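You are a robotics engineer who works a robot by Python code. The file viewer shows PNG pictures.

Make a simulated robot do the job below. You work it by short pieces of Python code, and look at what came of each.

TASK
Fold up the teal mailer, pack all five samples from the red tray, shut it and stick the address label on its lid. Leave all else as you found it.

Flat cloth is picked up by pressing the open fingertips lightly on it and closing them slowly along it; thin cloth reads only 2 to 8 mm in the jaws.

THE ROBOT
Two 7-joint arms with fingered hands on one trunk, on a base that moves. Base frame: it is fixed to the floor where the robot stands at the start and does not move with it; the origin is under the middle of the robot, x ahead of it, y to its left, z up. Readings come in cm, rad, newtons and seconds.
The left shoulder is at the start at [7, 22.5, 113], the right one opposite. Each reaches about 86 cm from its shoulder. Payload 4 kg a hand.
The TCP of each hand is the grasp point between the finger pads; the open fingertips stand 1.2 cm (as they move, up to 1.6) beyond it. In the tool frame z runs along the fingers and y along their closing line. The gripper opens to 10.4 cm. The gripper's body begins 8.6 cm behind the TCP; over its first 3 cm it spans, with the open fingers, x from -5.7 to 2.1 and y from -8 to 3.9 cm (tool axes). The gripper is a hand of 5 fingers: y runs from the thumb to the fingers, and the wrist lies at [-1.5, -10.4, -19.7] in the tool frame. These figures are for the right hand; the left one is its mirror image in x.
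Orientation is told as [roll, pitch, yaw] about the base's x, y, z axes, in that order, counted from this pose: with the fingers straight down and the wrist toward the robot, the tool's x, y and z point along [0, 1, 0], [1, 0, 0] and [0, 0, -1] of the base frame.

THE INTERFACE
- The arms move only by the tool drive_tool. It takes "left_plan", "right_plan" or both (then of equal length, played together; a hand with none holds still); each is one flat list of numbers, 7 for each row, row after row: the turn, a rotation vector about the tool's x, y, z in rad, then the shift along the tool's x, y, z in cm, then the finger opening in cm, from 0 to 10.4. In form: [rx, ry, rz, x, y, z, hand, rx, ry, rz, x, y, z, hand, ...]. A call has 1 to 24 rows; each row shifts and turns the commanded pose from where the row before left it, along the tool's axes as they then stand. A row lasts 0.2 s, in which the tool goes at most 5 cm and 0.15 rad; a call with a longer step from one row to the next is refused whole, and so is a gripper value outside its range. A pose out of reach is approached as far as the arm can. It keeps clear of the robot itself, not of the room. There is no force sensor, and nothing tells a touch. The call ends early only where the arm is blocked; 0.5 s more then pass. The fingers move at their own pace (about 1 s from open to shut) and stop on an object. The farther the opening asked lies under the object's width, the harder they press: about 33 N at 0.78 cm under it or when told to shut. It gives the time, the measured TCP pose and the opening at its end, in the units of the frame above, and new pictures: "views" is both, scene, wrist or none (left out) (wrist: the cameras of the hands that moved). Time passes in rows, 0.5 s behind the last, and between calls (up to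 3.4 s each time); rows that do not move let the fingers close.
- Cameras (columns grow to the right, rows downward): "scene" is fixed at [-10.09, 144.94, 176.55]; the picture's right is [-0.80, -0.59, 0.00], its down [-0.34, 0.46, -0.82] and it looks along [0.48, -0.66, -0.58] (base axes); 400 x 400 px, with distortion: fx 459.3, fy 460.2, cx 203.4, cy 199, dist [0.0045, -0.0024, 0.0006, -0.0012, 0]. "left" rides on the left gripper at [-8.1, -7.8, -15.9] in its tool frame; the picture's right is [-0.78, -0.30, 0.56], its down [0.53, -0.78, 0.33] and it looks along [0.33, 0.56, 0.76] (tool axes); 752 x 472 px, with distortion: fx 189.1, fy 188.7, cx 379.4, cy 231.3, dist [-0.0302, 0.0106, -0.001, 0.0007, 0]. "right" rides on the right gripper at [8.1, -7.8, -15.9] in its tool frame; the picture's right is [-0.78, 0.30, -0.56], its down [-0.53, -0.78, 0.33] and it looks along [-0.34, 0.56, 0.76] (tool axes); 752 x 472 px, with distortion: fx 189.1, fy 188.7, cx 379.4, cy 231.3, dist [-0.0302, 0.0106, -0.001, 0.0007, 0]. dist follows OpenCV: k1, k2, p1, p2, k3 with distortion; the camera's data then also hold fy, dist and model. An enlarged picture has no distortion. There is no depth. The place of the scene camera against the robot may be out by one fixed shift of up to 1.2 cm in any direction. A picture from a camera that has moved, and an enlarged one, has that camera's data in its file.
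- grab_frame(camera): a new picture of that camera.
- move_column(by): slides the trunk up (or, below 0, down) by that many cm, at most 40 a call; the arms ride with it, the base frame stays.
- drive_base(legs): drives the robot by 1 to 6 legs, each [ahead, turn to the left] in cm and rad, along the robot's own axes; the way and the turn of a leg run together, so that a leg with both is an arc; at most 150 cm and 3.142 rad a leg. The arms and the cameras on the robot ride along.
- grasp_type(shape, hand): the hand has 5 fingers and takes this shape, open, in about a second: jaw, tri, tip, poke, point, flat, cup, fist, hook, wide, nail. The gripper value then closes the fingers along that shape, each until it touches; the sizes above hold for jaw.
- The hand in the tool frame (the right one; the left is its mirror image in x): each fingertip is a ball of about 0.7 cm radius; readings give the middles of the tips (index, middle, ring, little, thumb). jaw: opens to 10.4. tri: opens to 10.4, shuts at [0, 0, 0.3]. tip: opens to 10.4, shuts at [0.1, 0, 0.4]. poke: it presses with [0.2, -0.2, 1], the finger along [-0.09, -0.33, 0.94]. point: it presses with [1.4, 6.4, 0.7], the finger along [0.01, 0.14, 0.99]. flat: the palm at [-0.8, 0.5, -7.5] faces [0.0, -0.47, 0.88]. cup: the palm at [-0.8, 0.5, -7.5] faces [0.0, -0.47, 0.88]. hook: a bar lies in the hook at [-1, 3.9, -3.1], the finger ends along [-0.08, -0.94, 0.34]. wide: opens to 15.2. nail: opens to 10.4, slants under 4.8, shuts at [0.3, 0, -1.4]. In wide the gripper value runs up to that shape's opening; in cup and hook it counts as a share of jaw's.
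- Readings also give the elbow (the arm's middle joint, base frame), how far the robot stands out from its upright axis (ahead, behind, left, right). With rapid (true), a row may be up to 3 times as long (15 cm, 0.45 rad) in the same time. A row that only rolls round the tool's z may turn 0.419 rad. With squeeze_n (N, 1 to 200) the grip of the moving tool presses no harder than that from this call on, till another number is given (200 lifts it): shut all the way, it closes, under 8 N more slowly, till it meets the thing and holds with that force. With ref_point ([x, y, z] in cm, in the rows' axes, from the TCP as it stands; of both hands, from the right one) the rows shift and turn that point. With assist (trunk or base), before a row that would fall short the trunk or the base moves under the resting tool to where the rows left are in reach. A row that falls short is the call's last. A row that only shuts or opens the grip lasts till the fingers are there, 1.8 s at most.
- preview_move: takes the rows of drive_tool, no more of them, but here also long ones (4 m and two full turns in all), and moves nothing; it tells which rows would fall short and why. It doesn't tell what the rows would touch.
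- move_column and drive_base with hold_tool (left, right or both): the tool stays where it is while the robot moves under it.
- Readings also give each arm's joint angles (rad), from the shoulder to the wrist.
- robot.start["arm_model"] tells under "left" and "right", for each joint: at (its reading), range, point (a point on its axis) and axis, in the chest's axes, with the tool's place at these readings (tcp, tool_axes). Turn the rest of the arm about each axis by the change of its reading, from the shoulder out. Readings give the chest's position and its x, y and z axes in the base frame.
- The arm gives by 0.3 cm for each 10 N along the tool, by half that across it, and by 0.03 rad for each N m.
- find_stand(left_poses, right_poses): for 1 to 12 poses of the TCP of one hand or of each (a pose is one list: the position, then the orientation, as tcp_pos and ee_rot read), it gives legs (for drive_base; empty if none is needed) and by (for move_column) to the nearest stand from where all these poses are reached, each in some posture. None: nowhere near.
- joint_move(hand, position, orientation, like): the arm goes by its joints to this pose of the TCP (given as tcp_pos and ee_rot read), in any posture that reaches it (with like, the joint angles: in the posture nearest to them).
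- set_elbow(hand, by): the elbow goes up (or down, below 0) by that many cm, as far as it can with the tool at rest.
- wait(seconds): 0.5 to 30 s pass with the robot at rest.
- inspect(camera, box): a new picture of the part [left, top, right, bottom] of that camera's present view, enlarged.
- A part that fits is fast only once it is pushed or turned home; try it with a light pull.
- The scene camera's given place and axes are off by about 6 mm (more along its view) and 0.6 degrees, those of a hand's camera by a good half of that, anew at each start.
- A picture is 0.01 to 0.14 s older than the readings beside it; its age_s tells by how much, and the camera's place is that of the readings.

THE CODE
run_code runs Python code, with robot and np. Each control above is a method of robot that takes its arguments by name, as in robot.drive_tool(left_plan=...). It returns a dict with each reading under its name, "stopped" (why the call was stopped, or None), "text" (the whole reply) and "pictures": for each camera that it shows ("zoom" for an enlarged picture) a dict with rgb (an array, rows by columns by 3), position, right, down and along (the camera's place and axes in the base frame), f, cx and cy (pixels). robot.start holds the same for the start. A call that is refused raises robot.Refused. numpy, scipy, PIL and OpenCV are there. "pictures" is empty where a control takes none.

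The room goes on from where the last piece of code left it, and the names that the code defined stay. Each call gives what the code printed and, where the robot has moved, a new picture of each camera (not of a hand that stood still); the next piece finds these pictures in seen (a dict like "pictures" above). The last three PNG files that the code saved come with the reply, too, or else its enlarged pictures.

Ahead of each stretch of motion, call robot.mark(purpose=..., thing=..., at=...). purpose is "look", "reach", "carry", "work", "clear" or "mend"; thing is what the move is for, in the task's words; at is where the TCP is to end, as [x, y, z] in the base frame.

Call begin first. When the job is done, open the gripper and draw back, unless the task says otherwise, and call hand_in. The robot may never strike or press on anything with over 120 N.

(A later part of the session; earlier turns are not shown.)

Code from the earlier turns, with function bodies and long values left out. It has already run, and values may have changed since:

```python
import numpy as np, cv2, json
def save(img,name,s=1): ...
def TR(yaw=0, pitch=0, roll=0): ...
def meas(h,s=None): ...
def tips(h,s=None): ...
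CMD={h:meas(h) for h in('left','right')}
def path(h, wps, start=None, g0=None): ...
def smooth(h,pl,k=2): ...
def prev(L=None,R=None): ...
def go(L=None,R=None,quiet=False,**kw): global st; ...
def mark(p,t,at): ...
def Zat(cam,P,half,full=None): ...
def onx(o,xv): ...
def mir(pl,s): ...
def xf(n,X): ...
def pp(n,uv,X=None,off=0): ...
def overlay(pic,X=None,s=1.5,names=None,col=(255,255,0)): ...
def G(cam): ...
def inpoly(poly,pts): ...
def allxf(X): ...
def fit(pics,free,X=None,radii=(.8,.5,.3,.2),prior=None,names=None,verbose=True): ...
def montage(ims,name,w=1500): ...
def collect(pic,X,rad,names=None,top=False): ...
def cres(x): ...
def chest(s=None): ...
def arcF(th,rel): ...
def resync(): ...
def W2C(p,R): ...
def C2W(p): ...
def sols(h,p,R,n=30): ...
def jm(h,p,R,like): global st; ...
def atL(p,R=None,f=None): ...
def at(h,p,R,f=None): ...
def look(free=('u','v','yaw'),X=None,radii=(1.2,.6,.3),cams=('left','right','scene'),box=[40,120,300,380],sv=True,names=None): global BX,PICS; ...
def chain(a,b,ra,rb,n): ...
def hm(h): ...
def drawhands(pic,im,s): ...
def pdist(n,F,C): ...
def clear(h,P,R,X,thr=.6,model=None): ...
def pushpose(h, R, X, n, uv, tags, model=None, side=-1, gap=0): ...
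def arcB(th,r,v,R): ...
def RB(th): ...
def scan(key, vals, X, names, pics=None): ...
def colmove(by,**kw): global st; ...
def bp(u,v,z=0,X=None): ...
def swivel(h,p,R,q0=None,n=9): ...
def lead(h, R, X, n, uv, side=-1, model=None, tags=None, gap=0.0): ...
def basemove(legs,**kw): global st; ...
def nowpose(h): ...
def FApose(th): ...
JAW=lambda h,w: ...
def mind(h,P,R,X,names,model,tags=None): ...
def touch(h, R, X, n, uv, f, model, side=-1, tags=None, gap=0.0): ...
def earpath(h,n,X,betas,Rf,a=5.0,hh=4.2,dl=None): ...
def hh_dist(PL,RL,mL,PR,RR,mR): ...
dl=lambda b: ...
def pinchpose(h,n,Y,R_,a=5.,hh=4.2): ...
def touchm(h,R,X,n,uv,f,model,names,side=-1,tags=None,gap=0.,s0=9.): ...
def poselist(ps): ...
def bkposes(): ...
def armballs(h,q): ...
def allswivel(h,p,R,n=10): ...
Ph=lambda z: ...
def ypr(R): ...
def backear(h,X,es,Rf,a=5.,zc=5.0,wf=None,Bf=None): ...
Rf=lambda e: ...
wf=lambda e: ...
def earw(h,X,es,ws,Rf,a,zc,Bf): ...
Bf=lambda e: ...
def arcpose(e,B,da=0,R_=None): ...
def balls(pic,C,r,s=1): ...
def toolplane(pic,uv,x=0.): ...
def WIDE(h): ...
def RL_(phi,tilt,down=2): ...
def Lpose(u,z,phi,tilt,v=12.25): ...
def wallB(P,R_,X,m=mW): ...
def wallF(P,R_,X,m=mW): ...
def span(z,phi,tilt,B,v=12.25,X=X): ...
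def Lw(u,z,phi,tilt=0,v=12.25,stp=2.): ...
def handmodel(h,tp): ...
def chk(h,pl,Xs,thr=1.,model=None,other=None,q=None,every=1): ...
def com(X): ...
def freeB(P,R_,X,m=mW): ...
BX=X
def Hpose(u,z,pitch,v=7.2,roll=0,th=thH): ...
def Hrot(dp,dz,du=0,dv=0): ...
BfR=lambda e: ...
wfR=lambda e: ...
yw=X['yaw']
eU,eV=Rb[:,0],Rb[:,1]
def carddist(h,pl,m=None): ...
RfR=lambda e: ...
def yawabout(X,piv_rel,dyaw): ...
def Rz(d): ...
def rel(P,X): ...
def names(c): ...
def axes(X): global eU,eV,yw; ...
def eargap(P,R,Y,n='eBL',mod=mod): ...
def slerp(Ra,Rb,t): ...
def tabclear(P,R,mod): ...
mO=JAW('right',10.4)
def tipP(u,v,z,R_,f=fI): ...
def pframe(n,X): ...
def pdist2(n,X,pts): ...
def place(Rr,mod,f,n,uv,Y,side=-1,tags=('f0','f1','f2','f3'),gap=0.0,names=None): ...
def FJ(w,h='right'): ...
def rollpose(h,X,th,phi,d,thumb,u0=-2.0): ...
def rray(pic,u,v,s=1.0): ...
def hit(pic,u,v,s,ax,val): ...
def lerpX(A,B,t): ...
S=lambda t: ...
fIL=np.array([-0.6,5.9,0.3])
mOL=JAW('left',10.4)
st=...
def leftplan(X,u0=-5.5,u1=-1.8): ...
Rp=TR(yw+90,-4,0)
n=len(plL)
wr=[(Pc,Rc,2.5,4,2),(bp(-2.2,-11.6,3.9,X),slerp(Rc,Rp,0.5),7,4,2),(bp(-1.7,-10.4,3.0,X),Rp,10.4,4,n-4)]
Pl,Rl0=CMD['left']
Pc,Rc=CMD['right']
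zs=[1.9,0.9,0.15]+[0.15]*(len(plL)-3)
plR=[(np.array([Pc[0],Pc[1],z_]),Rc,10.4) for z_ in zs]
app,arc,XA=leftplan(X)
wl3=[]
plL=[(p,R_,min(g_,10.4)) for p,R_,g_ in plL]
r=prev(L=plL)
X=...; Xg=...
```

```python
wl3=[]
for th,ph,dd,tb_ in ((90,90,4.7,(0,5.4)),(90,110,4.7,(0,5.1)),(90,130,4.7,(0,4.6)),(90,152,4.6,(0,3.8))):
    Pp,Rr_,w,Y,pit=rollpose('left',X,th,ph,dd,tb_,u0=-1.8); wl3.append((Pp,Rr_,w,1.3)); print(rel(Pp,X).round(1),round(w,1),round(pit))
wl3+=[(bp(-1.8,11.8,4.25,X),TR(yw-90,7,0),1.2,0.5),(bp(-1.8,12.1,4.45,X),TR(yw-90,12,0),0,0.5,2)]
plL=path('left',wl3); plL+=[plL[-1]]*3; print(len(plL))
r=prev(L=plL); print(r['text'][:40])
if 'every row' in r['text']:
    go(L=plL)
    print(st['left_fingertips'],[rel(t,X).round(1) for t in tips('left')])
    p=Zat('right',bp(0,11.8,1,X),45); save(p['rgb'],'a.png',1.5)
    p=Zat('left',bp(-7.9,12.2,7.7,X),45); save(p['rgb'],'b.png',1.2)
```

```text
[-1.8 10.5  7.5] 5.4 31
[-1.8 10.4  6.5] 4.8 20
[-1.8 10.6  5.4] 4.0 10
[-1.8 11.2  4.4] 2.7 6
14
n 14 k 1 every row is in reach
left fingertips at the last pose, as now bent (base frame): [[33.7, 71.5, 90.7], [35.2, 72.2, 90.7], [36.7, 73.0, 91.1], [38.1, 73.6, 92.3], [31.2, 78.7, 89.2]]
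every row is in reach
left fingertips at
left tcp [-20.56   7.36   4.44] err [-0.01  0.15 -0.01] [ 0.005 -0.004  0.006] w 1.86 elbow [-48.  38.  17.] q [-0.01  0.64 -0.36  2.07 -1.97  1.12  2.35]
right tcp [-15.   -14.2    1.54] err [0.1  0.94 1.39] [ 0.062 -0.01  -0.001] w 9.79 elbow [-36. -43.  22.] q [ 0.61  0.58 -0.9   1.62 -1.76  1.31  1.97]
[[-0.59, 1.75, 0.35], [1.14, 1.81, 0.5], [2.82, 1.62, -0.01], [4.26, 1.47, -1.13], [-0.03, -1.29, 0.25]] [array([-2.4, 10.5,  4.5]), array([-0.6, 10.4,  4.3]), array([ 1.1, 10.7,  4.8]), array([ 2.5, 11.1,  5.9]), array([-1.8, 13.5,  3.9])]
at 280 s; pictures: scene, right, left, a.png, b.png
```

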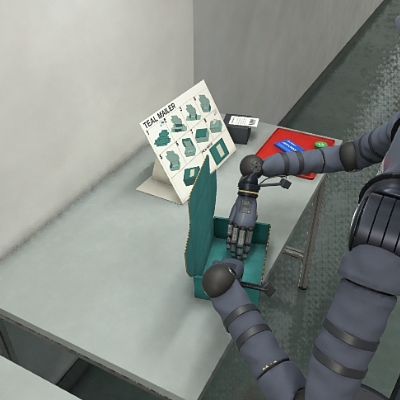

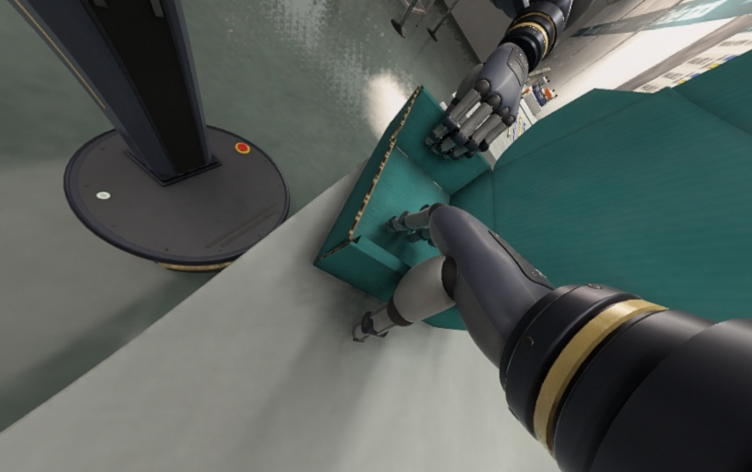

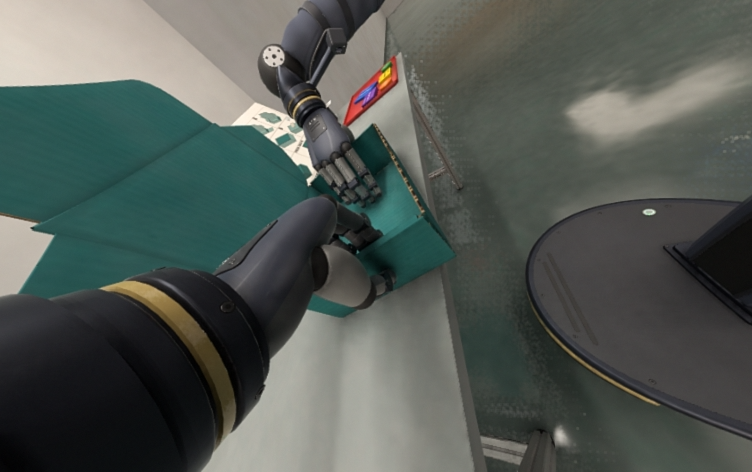

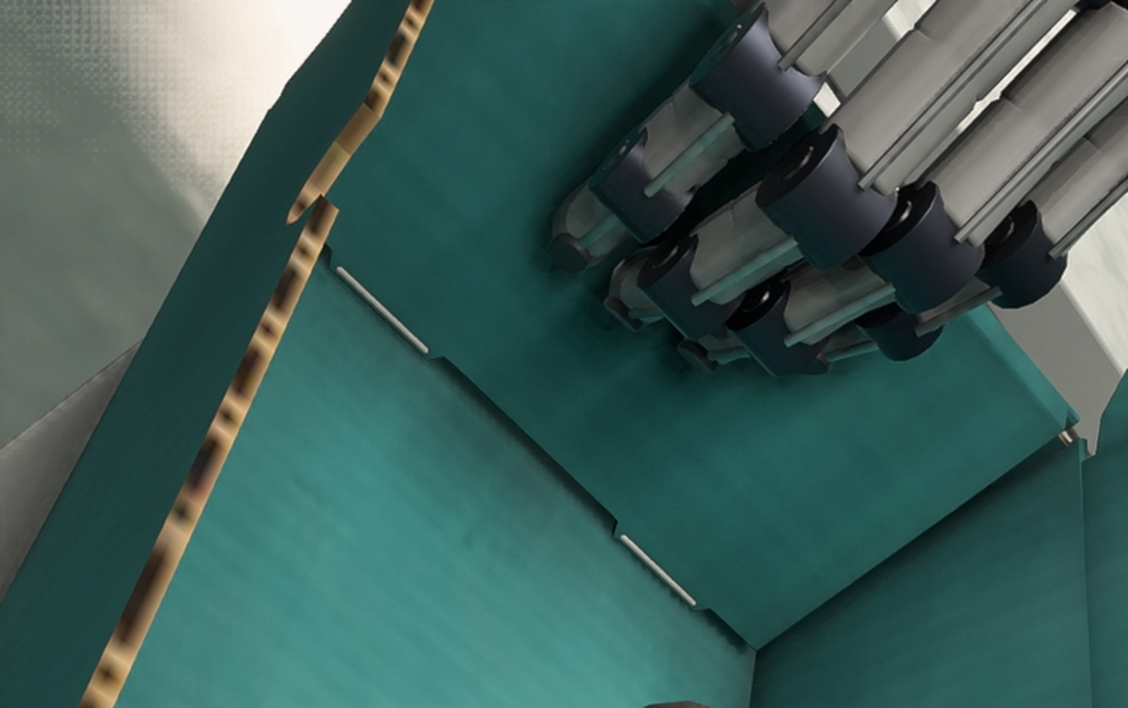

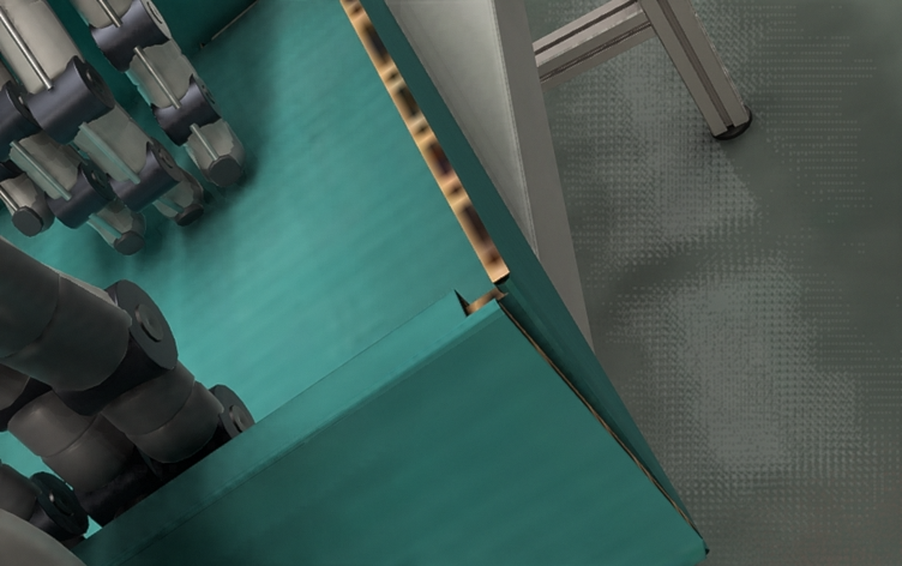

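```python
Xg=dict(X);Xg.update(oL=92,sL=110,iL=55)
look(('u','v','yaw','oL','sL','iL'),Xg,radii=(1.0,0.6,0.3),box=[140,190,320,370],sv=False); X=dict(BX); axes(X)
print([rel(t,X).round(1) for t in tips('left')],rel(pp('iL',(4,28.3),X),X))
Pc,Rc=CMD['left']; ft=np.array([0.0,-1.29,0.25]); c=Pc+Rc@ft; y0=ypr(Rc)[0]
plL=[]
for t in (0.25,0.5,0.75,1,1,1):
    Rr_=TR(y0,12+9*t,0); plL.append((c+np.array([0,0,0.35*min(1,t*1.5)])+eV*0.3*t-Rr_@ft,Rr_,0.0))
go(L=plL)
print(st['left_fingertips'],[rel(t,X).round(1) for t in tips('left')])
p=Zat('right',bp(0,11.8,1,X),45); save(p['rgb'],'a.png',1.5)
```

```text
{'u': (-15.83, ''), 'v': (-3.97, ''), 'yaw': (14.6, ''), 'oL': (93.12, 62), 'sL': (130.1, ''), 'iL': (28.87, 31)} med 0.066
[array([-2.3, 10.4,  4.5]), array([-0.6, 10.3,  4.3]), array([ 1.1, 10.6,  4.8]), array([ 2.5, 10.9,  5.9]), array([-1.7, 13.4,  3.9])] [4.    9.376 0.099]
left tcp [-20.48   7.62   4.65] err [ 0.17  0.03 -0.33] [0.009 0.001 0.002] w 0.98 elbow [-50.  39.  17.] q [-0.09  0.65 -0.28  2.02 -1.76  1.03  2.15]
right tcp [-15.   -14.21   1.72] err [0.1  0.93 1.57] [ 0.066 -0.009  0.006] w 9.46 elbow [-36. -43.  22.] q [ 0.61  0.58 -0.9   1.62 -1.76  1.32  1.97]
[[-1.38, 1.02, 0.28], [1.11, 1.15, 0.25], [2.87, 1.18, -0.13], [4.07, 1.54, -1.31], [-0.3, -0.95, 0.07]] [array([-3. , 11.3,  4.7]), array([-0.5, 11.2,  4.8]), array([ 1.3, 11.3,  5.2]), array([ 2.5, 11.4,  6.4]), array([-1.9, 13.3,  4.3])]
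at 282 s; pictures: scene, right, left, a.png
```

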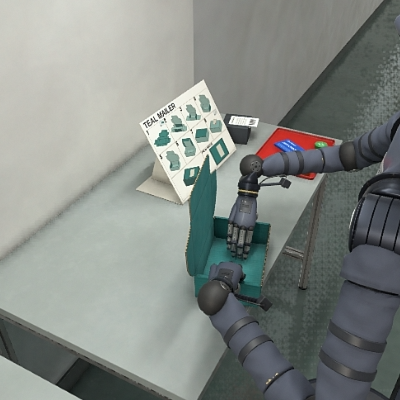

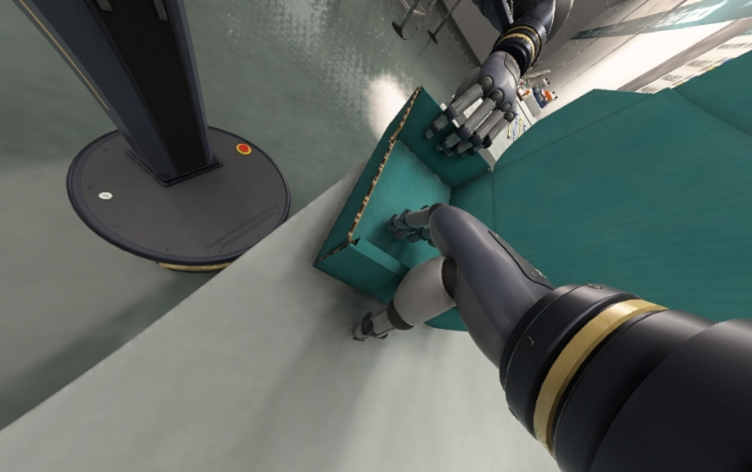

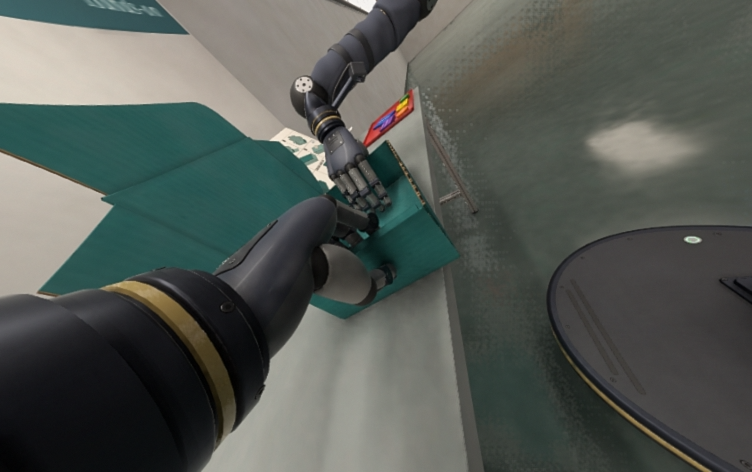

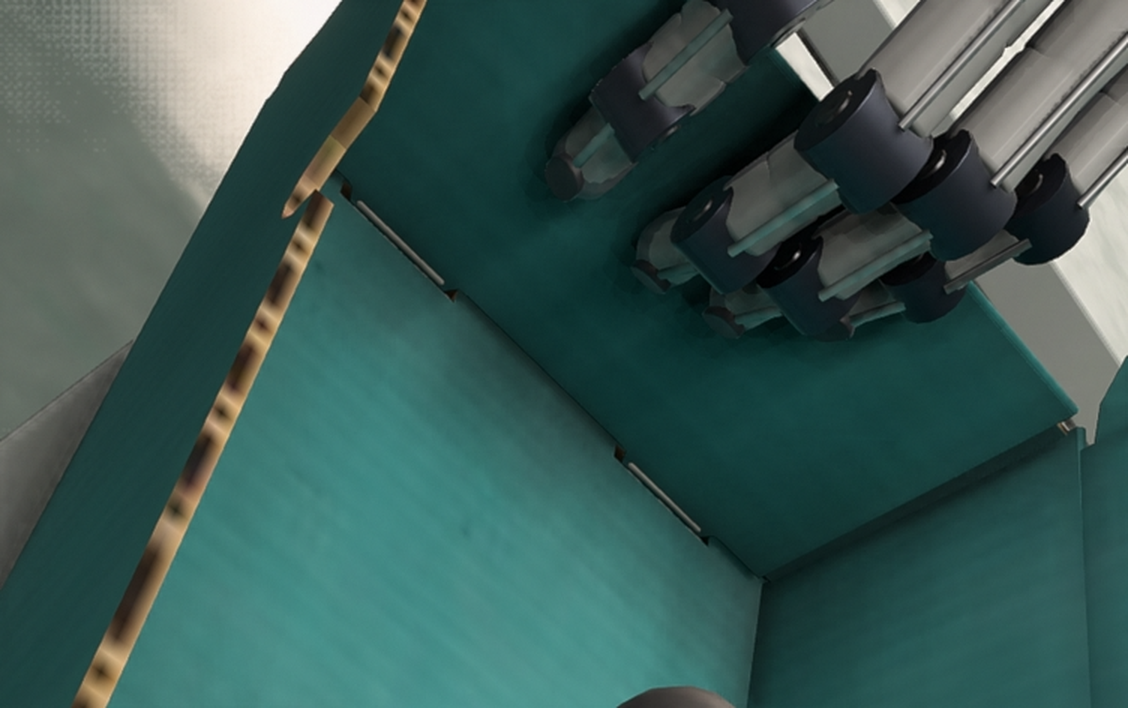

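```python
Pc,Rc=CMD['left']; ft=np.array([-0.3,-0.95,0.07]); c=Pc+Rc@ft
p0=Zat('right',bp(0,11.8,0.3,X),24); save(p0['rgb'],'b.png',1.5)
plL=[]
for t in (0.25,0.5,0.75,1,1):
    Rr_=TR(y0,21-17*t,0); plL.append((c+np.array([0,0,-1.7*t])-Rr_@ft,Rr_,0.0))
go(L=plL)
print(st['left_fingertips'],[rel(t,X).round(1) for t in tips('left')])
p=Zat('right',bp(0,11.8,0.3,X),24); save(p['rgb'],'a.png',1.5)
p=Zat('left',bp(-7.9,12.2,7.7,X),45); save(p['rgb'],'c.png',1.2)
```

```text
left tcp [-20.42   7.52   4.35] err [0.21 0.01 1.34] [-0.005 -0.019  0.004] w 0.91 elbow [-46.  38.  17.] q [ 0.07  0.63 -0.43  2.08 -2.1   1.22  2.47]
right tcp [-15.05 -14.56   1.52] err [0.05 0.58 1.37] [ 0.055 -0.012 -0.   ] w 9.51 elbow [-36. -43.  21.] q [ 0.61  0.58 -0.9   1.62 -1.76  1.31  1.97]
[[-0.96, 0.88, 0.28], [1.06, 0.93, 0.17], [2.7, 1.07, -0.07], [4.16, 1.23, -1.28], [-0.19, -0.79, 0.12]] [array([-2.5, 11.4,  4.1]), array([-0.5, 11.3,  4.3]), array([ 1.1, 11.2,  4.5]), array([ 2.6, 11.1,  5.8]), array([-1.7, 13.1,  4.2])]
at 287 s; pictures: scene, right, left, b.png, a.png, c.png
```

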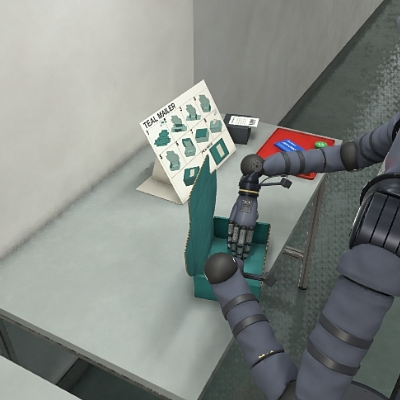

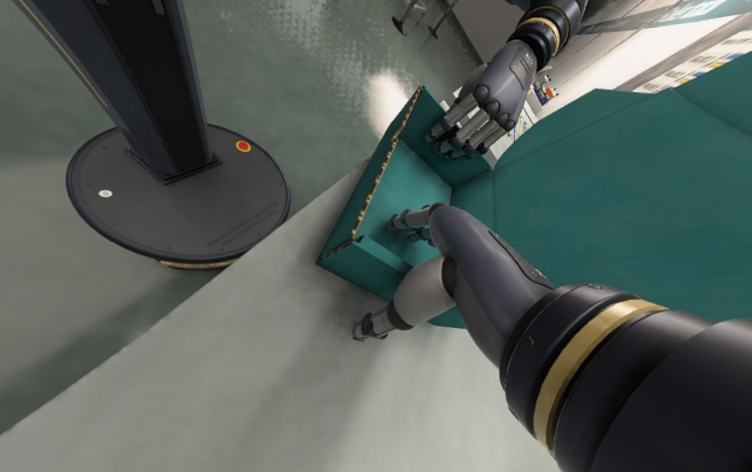

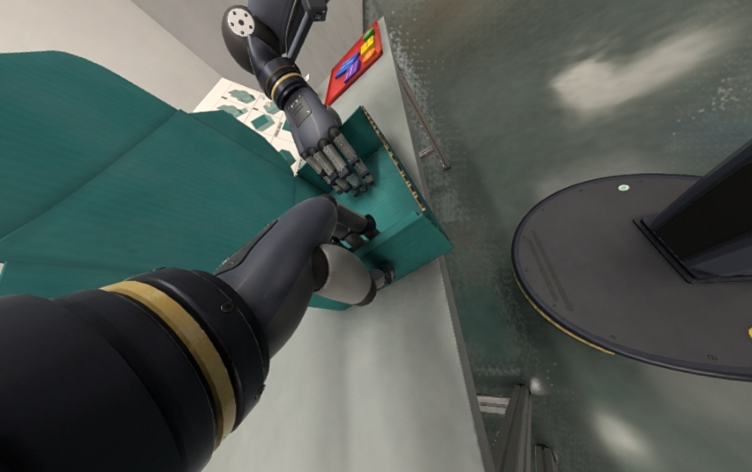

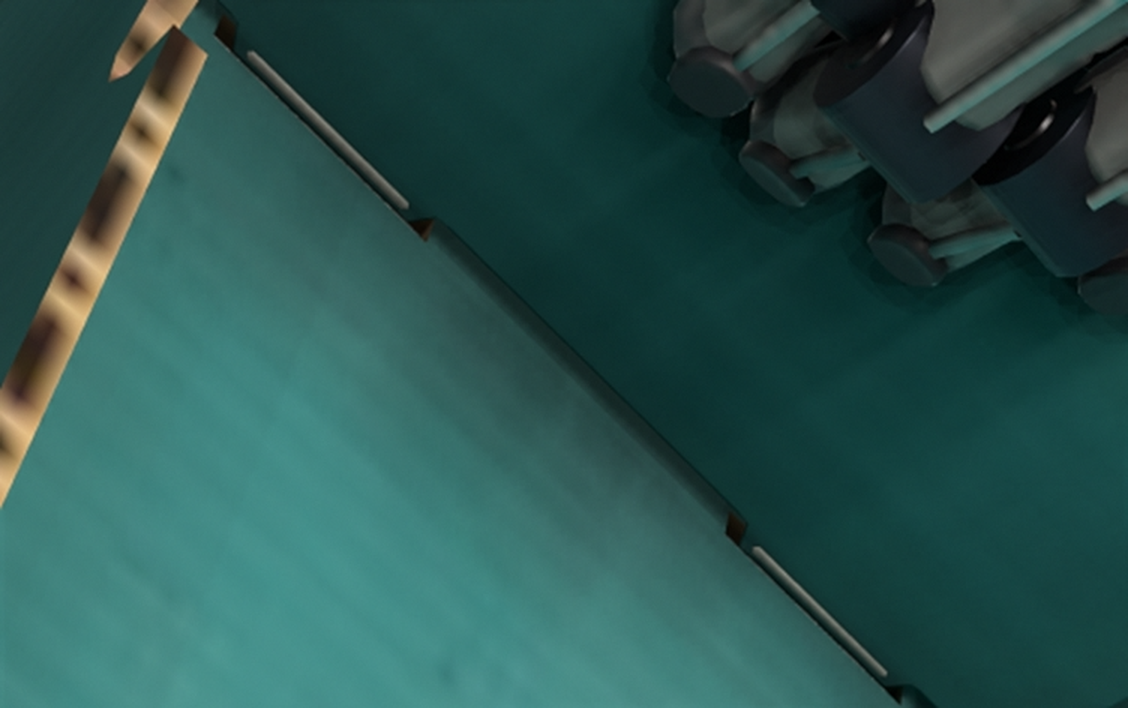

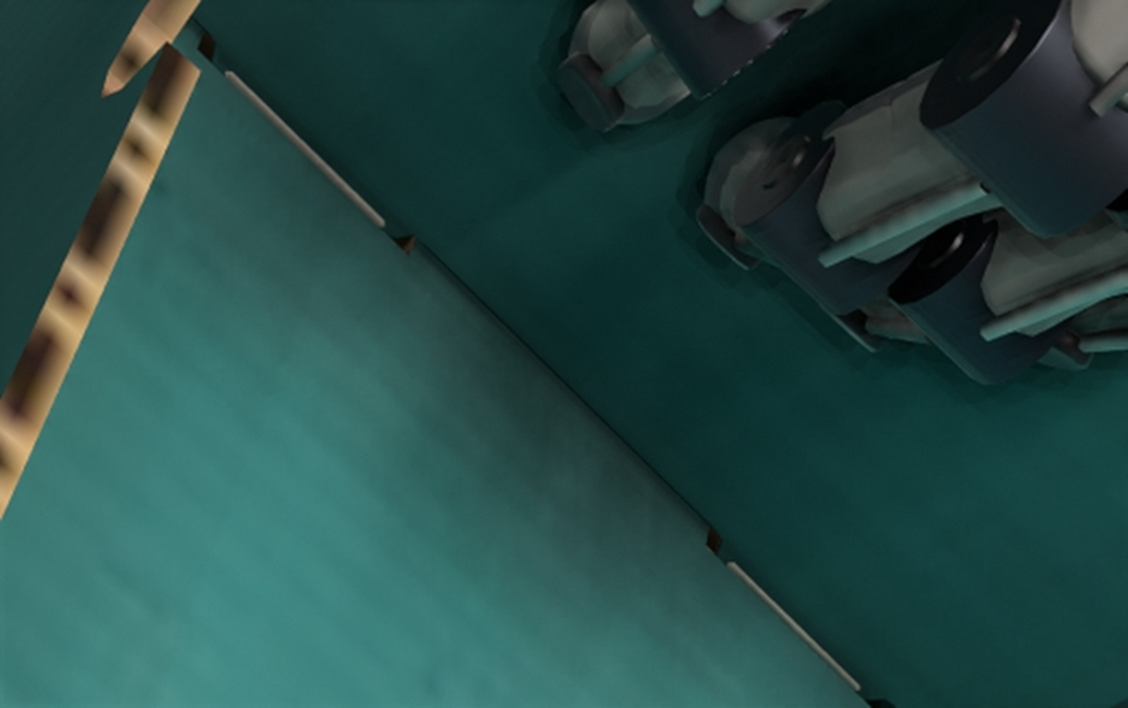

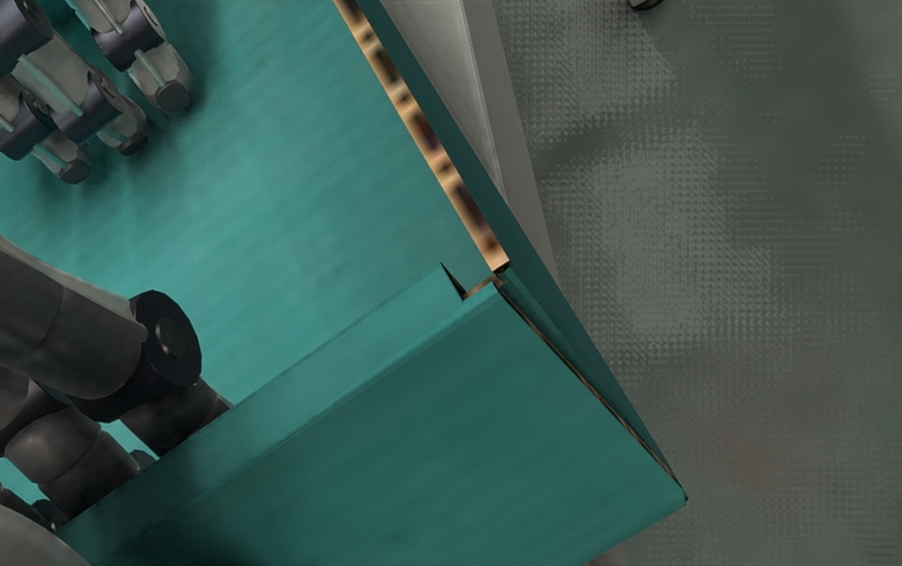

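```python
X.update(oL=92,sL=90,iL=86,eFL=90,eBL=90,eFR=90,eBR=90,oR=92,sR=90,iR=86)
look(('u','v','yaw','B','F'),X,radii=(0.6,0.3),box=[140,160,340,360],sv=False); X=dict(BX); axes(X)
Xn=dict(X);Xn.update(u=-12.5,v=-9.0,yaw=0.0)
PL_,RL__=CMD['left']; PR_,RR_=CMD['right']
rl=rel(meas('left')[0],X); rl[2]+=0.0; RlRel=Rz(-X['yaw'])@RL__
rr=rel(PR_,X); rr[2]=3.3; RrRel=Rz(-X['yaw'])@RR_
print(rl,rr)
ts=[0,0]+list(0.5-0.5*np.cos(np.pi*np.arange(1,8)/7))
XS=[lerpX(X,Xn,t) for t in ts]
plL=[(bp(*rl,Y),Rz(Y['yaw']-5*t)@RlRel,0.0) for Y,t in zip(XS,ts)]
plR=[(bp(*rr,Y),Rz(Y['yaw'])@RrRel,10.4) for Y in XS]
plR[0]=((plR[0][0]+PR_)/2,plR[0][1],10.4)
r=prev(L=plL,R=plR); print(r['text'][:40])
if 'every row' in r['text']:
    mark('carry','teal mailer',plL[-1][0])
    go(L=plL,R=plR)
    look(('u','v','yaw','B','F','lid'),Xn,radii=(2.0,1.2,0.6,0.3),box=[120,130,320,330]); X=dict(BX); axes(X)
    print([rel(t,X).round(1) for t in tips('right')])
```

```text
{'u': (-15.81, ''), 'v': (-3.94, ''), 'yaw': (14.38, ''), 'B': (87.1, 41), 'F': (87.88, 63)} med 0.072
[-1.628 12.245  4.35 ] [ -2.096 -11.028   3.3  ]
n 9 k 1 every row is in reach
left fingertips at the last pose, as now bent (base frame): [[38.8, 71.4, 89.9], [40.9, 71.5, 90.0], [42.5, 71.5, 90.3], [44.0, 71.6, 91.5], [39.4, 73.2, 90.0]]
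right fingertips at the last pose, as now bent (base frame): [[41.5, 55.0, 88.5], [43.2, 55.2, 88.4], [44.9, 55.6, 88.8], [46.4, 55.7, 90.7], [43.9, 43.4, 89.5]]
every row is in reach
left fingertips at
left tcp [-14.19   3.3    4.32] err [-0.06  0.05 -0.03] [ 0.005 -0.001  0.   ] w 0.78 elbow [-36.  32.  17.] q [ 0.42  0.47 -0.59  1.73 -1.92  1.41  2.16]
right tcp [-14.58 -19.87   3.21] err [ 0.02  0.16 -0.09] [-0.    -0.005 -0.   ] w 9.54 elbow [-39. -47.  23.] q [ 0.56  0.72 -0.82  1.74 -1.8   1.27  2.2 ]
{'u': (-13.36, ''), 'v': (-9.21, ''), 'yaw': (-3.42, ''), 'B': (87.44, 34), 'F': (88.64, 59), 'lid': (-1.1, 5)} med 0.058
[array([-1.4, -5. ,  2.5]), array([ 0.2, -4.8,  2.5]), array([ 1.9, -4.6,  2.8]), array([ 3.4, -4.7,  4.7]), array([ -0.3, -16.6,   3.5])]
at 294 s; pictures: scene, right, left, a.png, b.png, c.png
```

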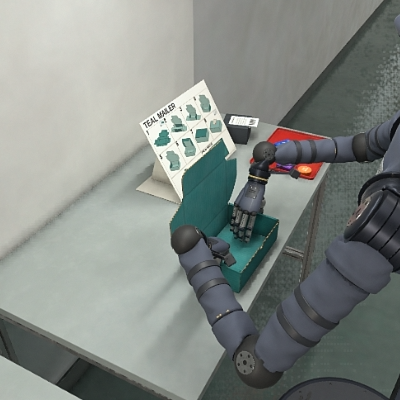

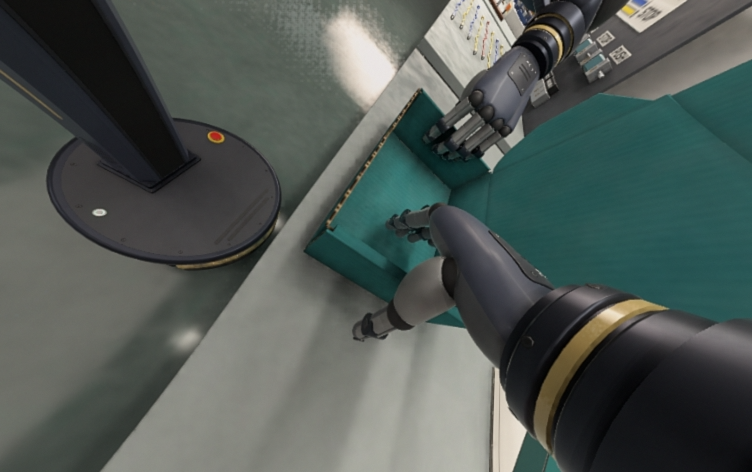

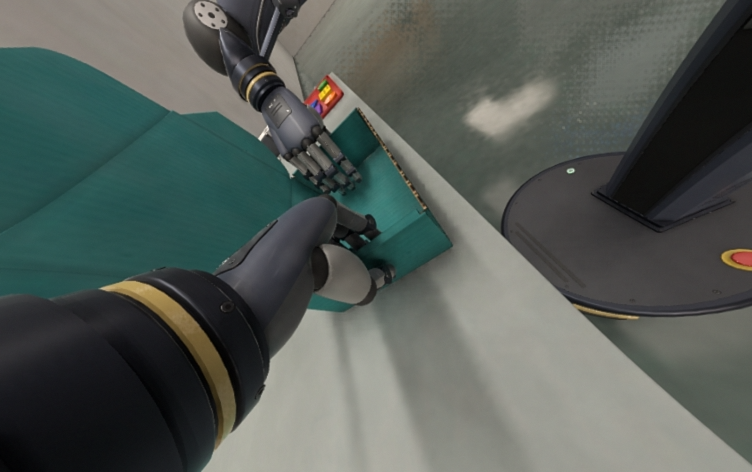

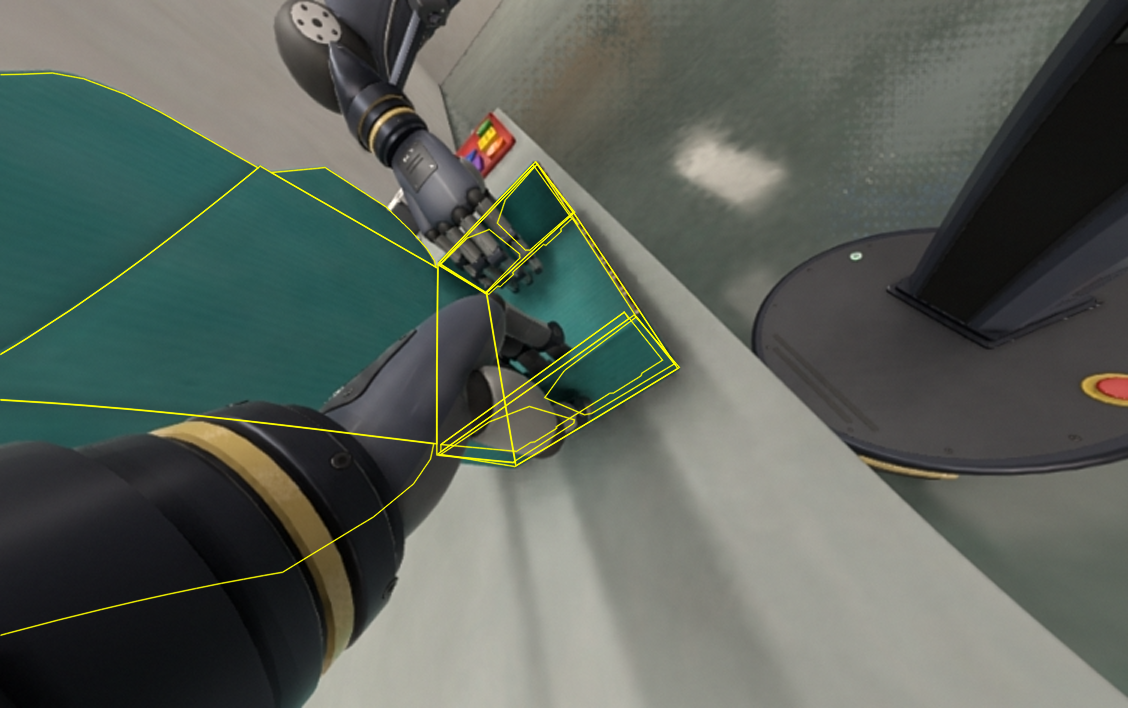

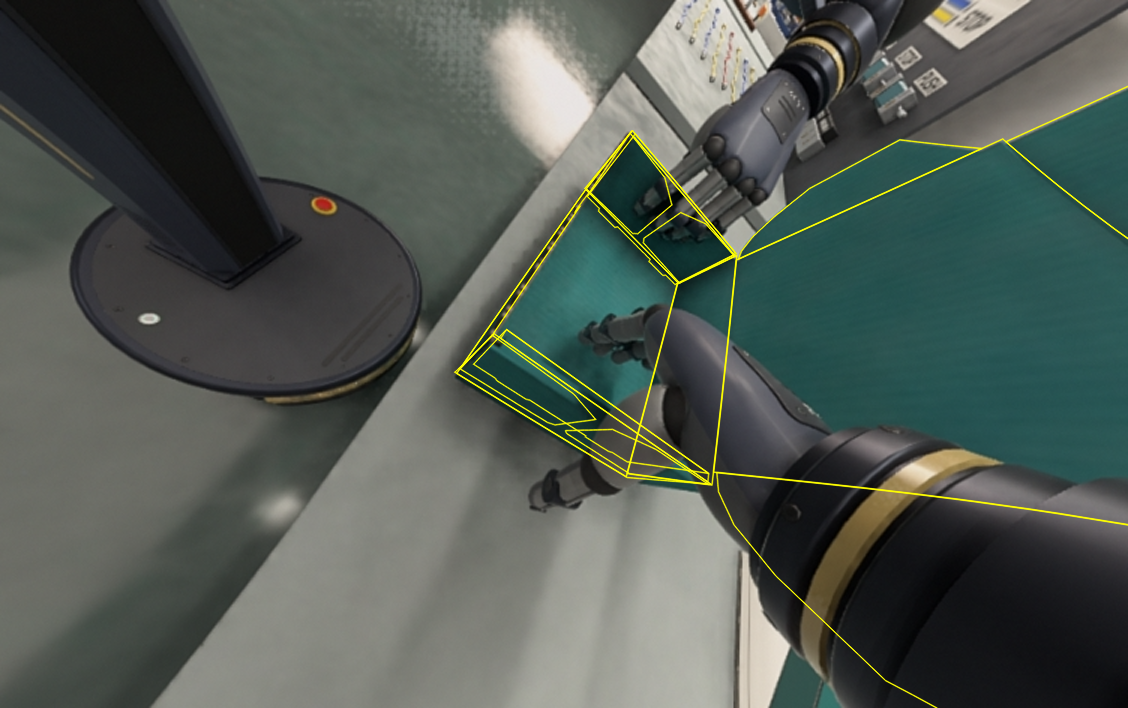

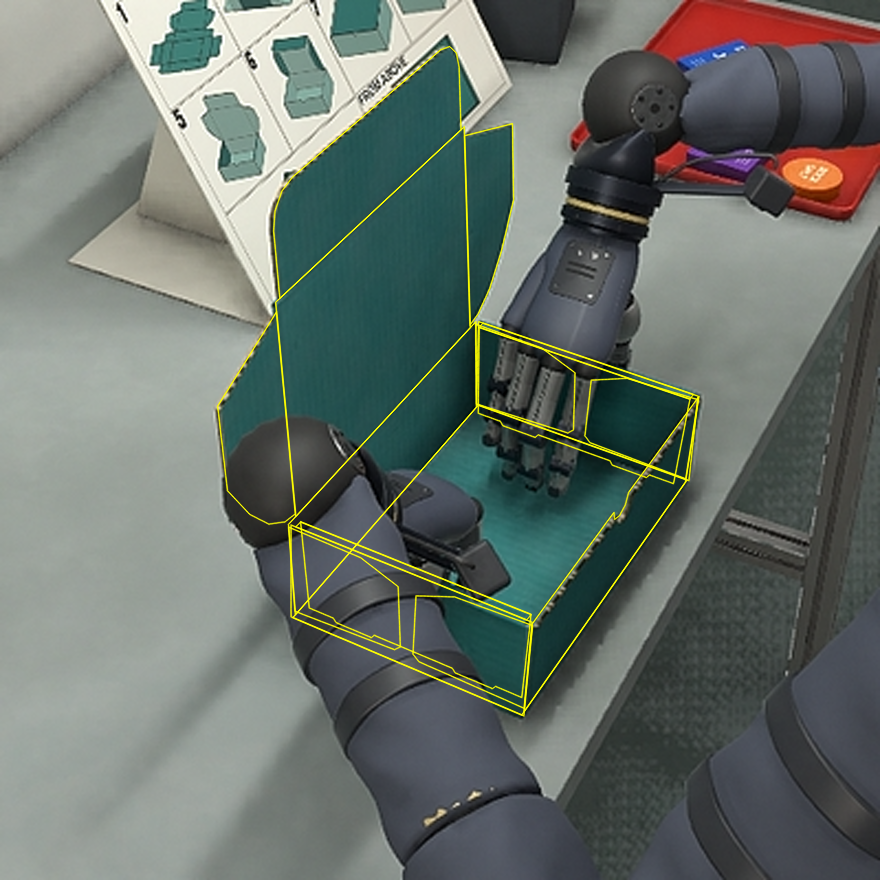

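```python
def wingpose(h,X,phi,r_,w_,gap=0.0,fg=None,roll=79):
    s=-1 if h=='right' else 1; n='wR' if h=='right' else 'wL'
    Y=dict(X);Y[n]=phi; Rr=TR(X['yaw'],0,-s*roll)
    w=10.4
    for _ in range(4):
        mod=JAW(h,w); f=np.array([0,-(0.8+w/2),0.35])
        Pp=place(Rr,mod,f,n,(15.61+r_,s*(11.42+w_)),Y,tags=('th',),gap=gap+0.055)
        if fg is None: break
        idx=np.isin(mod[2],('f0','f1','f2')); pts=Pp+mod[0][idx]@Rr.T
        o,ex,ey,ez=pframe('lid',Y); d=(-(pts-o)@ez-mod[1][idx]-0.14); tipi=mod[0][idx][:,2]>-2.5
        w=float(np.clip(w-(d[tipi].min()-fg),0,10.4))
    return Pp,Rr,w,Y
def wingplan(h,X):
    W_=[];XS=[]
    for ph,r_,w_,fg in ((0,5.5,4.7,None),(20,5.5,4.7,None),(40,5.5,4.6,None),(60,5.8,4.5,None),(80,6.2,4.4,None),(100,6.5,4.2,None),(113,6.5,4.2,5.5),(125,6.5,4.2,3.0),(137,6.5,4.2,0.9),(150,6.5,4.2,0.15),(163,6.5,4.2,0.0)):
        Pp,Rr,w,Y=wingpose(h,X,ph,r_,w_,fg=fg); W_.append((Pp,Rr,w,1.7) if ph<110 else (Pp,Rr,w,1.7,2 if 120<ph<140 else 1)); XS.append(Y)
    return W_,XS
WL,XS=wingplan('left',X)
for w_,Y in zip(WL,XS): print(Y['wL'],rel(w_[0],X).round(1),round(w_[2],1),clear('left',w_[0],w_[1],Y,0.7,JAW('left',w_[2])))
Pl,Rl0=CMD['left']; RhL=WL[0][1]; S=lambda t: slerp(Rl0,RhL,t); g0=rel(WL[0][0],X)
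app=[(bp(-1.3,12.4,4.5,X),Rl0,4,4,2),(bp(-1.3,13.5,10.3,X),S(0.05),10.4,3),(bp(-0.5,21.0,12.5,X),S(0.33),10.4,4),(bp(6,23.0,13.2,X),S(0.72),10.4,4),(bp(g0[0]+0.6,21.3,g0[2],X),RhL,10.4,4),(bp(g0[0]+0.6,g0[1]+0.3,g0[2],X),RhL,10.4,2.5)]
plL=path('left',app); plL=plL[:3]+smooth('left',plL,1)[3:]
for p,R_,g_ in plL: print(rel(p,X).round(1),round(g_,1),clear('left',p,R_,X,1.2,JAW('left',g_)))
print(prev(L=path('left',app+WL))['text'][:300])
```

```text
0 [15.7 16.5 13.2] 10.4 wL:thv0.1
20 [14.1 16.5 13.3] 10.4 wL:thv0.1
40 [12.6 15.9 13.4] 10.4 wL:thv0.1
60 [11.4 14.9 13.8] 10.4 wL:thv0.1
80 [10.7 13.5 14.2] 10.4 wL:thv0.1
100 [10.6 12.  14.5] 10.4 wL:thv0.1
113 [10.3 11.  14.5] 9.7 wL:thv0.0
125 [ 8.9 10.2 14.5] 6.5 wL:thv0.1
137 [ 8.1  9.4 14.5] 4.1 wL:thv0.1
150 [ 8.1  8.6 14.4] 2.7 lid:f0v0.2 wL:thv0.1
163 [ 8.4  8.  14.4] 1.7 lid:f0v0.1 wL:thv0.1
[-1.4 12.4  4.4] 2.0 eFL:f0^0.6 eBL:f3^0.7 oL:f0^0.7 sL:f3^1.2 iL:f0v-0.1
[-1.3 12.4  4.5] 4.0 iL:f0v0.9
[-1.3 13.   7.4] 7.2 
[-1.3 13.8  9.7] 10.4 
[-1.1 15.4 10.8] 10.4 
[-0.9 17.3 11.4] 10.4 
[-0.7 19.1 12. ] 10.4 
[-0.3 20.6 12.4] 10.4 
[ 0.6 21.3 12.6] 10.4 wL:f3^1.1
[ 1.7 21.7 12.7] 10.4 wL:f2^0.8
[ 2.8 22.  12.8] 10.4 wL:f1^0.4
[ 3.8 22.3 13. ] 10.4 wL:f0^0.2
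[ 4.9 22.7 13.1] 10.4 wL:f0v0.5
[ 6.4 22.8 13.2] 10.4 
[ 8.6 22.6 13.2] 10.4 
[11.1 22.2 13.2] 10.4 
[13.7 21.7 13.2] 10.4 
[15.6 20.8 13.2] 10.4 
[16.3 19.  13.2] 10.4 wL:thv1.1
[16.3 16.8 13.2] 10.4 wL:thv0.7
n 33 k 2 every row is in reach
left fingertips at the last pose, as now bent (base frame): [[51.0, 68.6, 101.2], [51.0, 69.0, 99.0], [50.9, 69.7, 97.5], [50.9, 71.2, 96.3], [49.2, 68.8, 100.4]]
every row is in reach
left fingertips at the last pose, as now bent (base frame): [[51.0, 68.6, 101.2], [51.0, 69.0, 99.0], [50.9, 69.7, 97.5], [50.9, 71.2, 96.3], [49.2, 68.8, 100.4]]
at 296 s; pictures: scene
```

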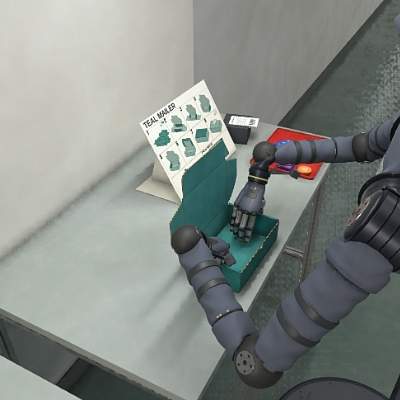

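```python
app=[(bp(-1.3,12.4,4.5,X),Rl0,4,4,2),(bp(-1.3,13.5,10.3,X),S(0.05),10.4,3),(bp(-1.0,23.0,12.5,X),S(0.33),10.4,4),(bp(5.5,24.3,13.2,X),S(0.72),10.4,4),(bp(g0[0]+0.6,21.5,g0[2],X),RhL,10.4,4),(bp(g0[0]+0.6,g0[1],g0[2],X),RhL,10.4,2.6)]
plL=path('left',app); plL=plL[:3]+smooth('left',plL,1)[3:]
print([clear('left',p,R_,X,1.3,JAW('left',g_)) for p,R_,g_ in plL[3:]])
Pc,Rc=CMD['right']; Pp=bp(-1.0,-10.7,0,X); Rp=TR(yw+90,-4,0)
plR=[(np.array([Pp[0],Pp[1],z_]),Rp,10.4) for z_ in [2.2,1.2,0.45]+[0.45]*(len(plL)-3)]
print(clear('right',bp(-1.0,-10.7,1.7,X),Rp,X,0.7,mO))
r=prev(L=plL,R=plR); print(r['text'][:40])
if 'every row' in r['text']:
    mark('reach','teal mailer lid wing',plL[-1][0])
    go(L=plL,R=plR)
    look(('u','v','yaw','B','F','lid','wL','oL'),X,radii=(1.0,0.6,0.3),box=[120,130,320,330]); X=dict(BX); axes(X)
    print([rel(t,X).round(1) for t in tips('left')])
```

```text
['', '', '', '', '', '', '', '', '', '', '', '', '', '', '', 'wL:thv1.1', 'wL:thv0.7']
base:f1^-0.3 table:f1 -0.1
n 20 k 1 every row is in reach
left fingertips at the last pose, as now bent (base frame): [[58.1, 77.9, 99.6], [58.1, 78.3, 97.9], [58.0, 79.0, 96.3], [57.9, 80.4, 95.1], [56.3, 78.1, 99.1]]
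right fingertips at the last pose, as now bent (base frame): [[41.4, 55.2, 85.6], [43.1, 55.3, 85.6], [44.8, 55.6, 85.9], [46.3, 55.6, 87.9], [43.2, 43.5, 86.7]]
every row is in reach
left fingertips at
left tcp [ 3.69  6.43 13.  ] err [-0.19  0.18 -0.19] [ 0.003 -0.003  0.001] w 9.73 elbow [-34.  36.  21.] q [ 0.55  0.61 -0.7   1.24 -0.82  0.6   2.98]
right tcp [-15.05 -19.74   1.7 ] err [-0.06  0.09  1.25] [ 0.049 -0.023  0.009] w 9.54 elbow [-40. -48.  22.] q [ 0.5   0.73 -0.81  1.72 -1.8   1.19  2.17]
{'u': (-13.03, ''), 'v': (-9.05, ''), 'yaw': (-3.77, ''), 'B': (86.31, 48), 'F': (88.3, 75), 'lid': (0.67, 8), 'wL': (3.28, 77), 'oL': (91.88, 72)} med 0.066
[array([21.3, 16.1, 13.7]), array([21.6, 16.4, 11.9]), array([21.7, 17.1, 10.3]), array([21.4, 19.3,  9.1]), array([ 9.7, 16.4, 13. ])]
at 303 s; pictures: scene, right, left, a.png, b.png, c.png
```

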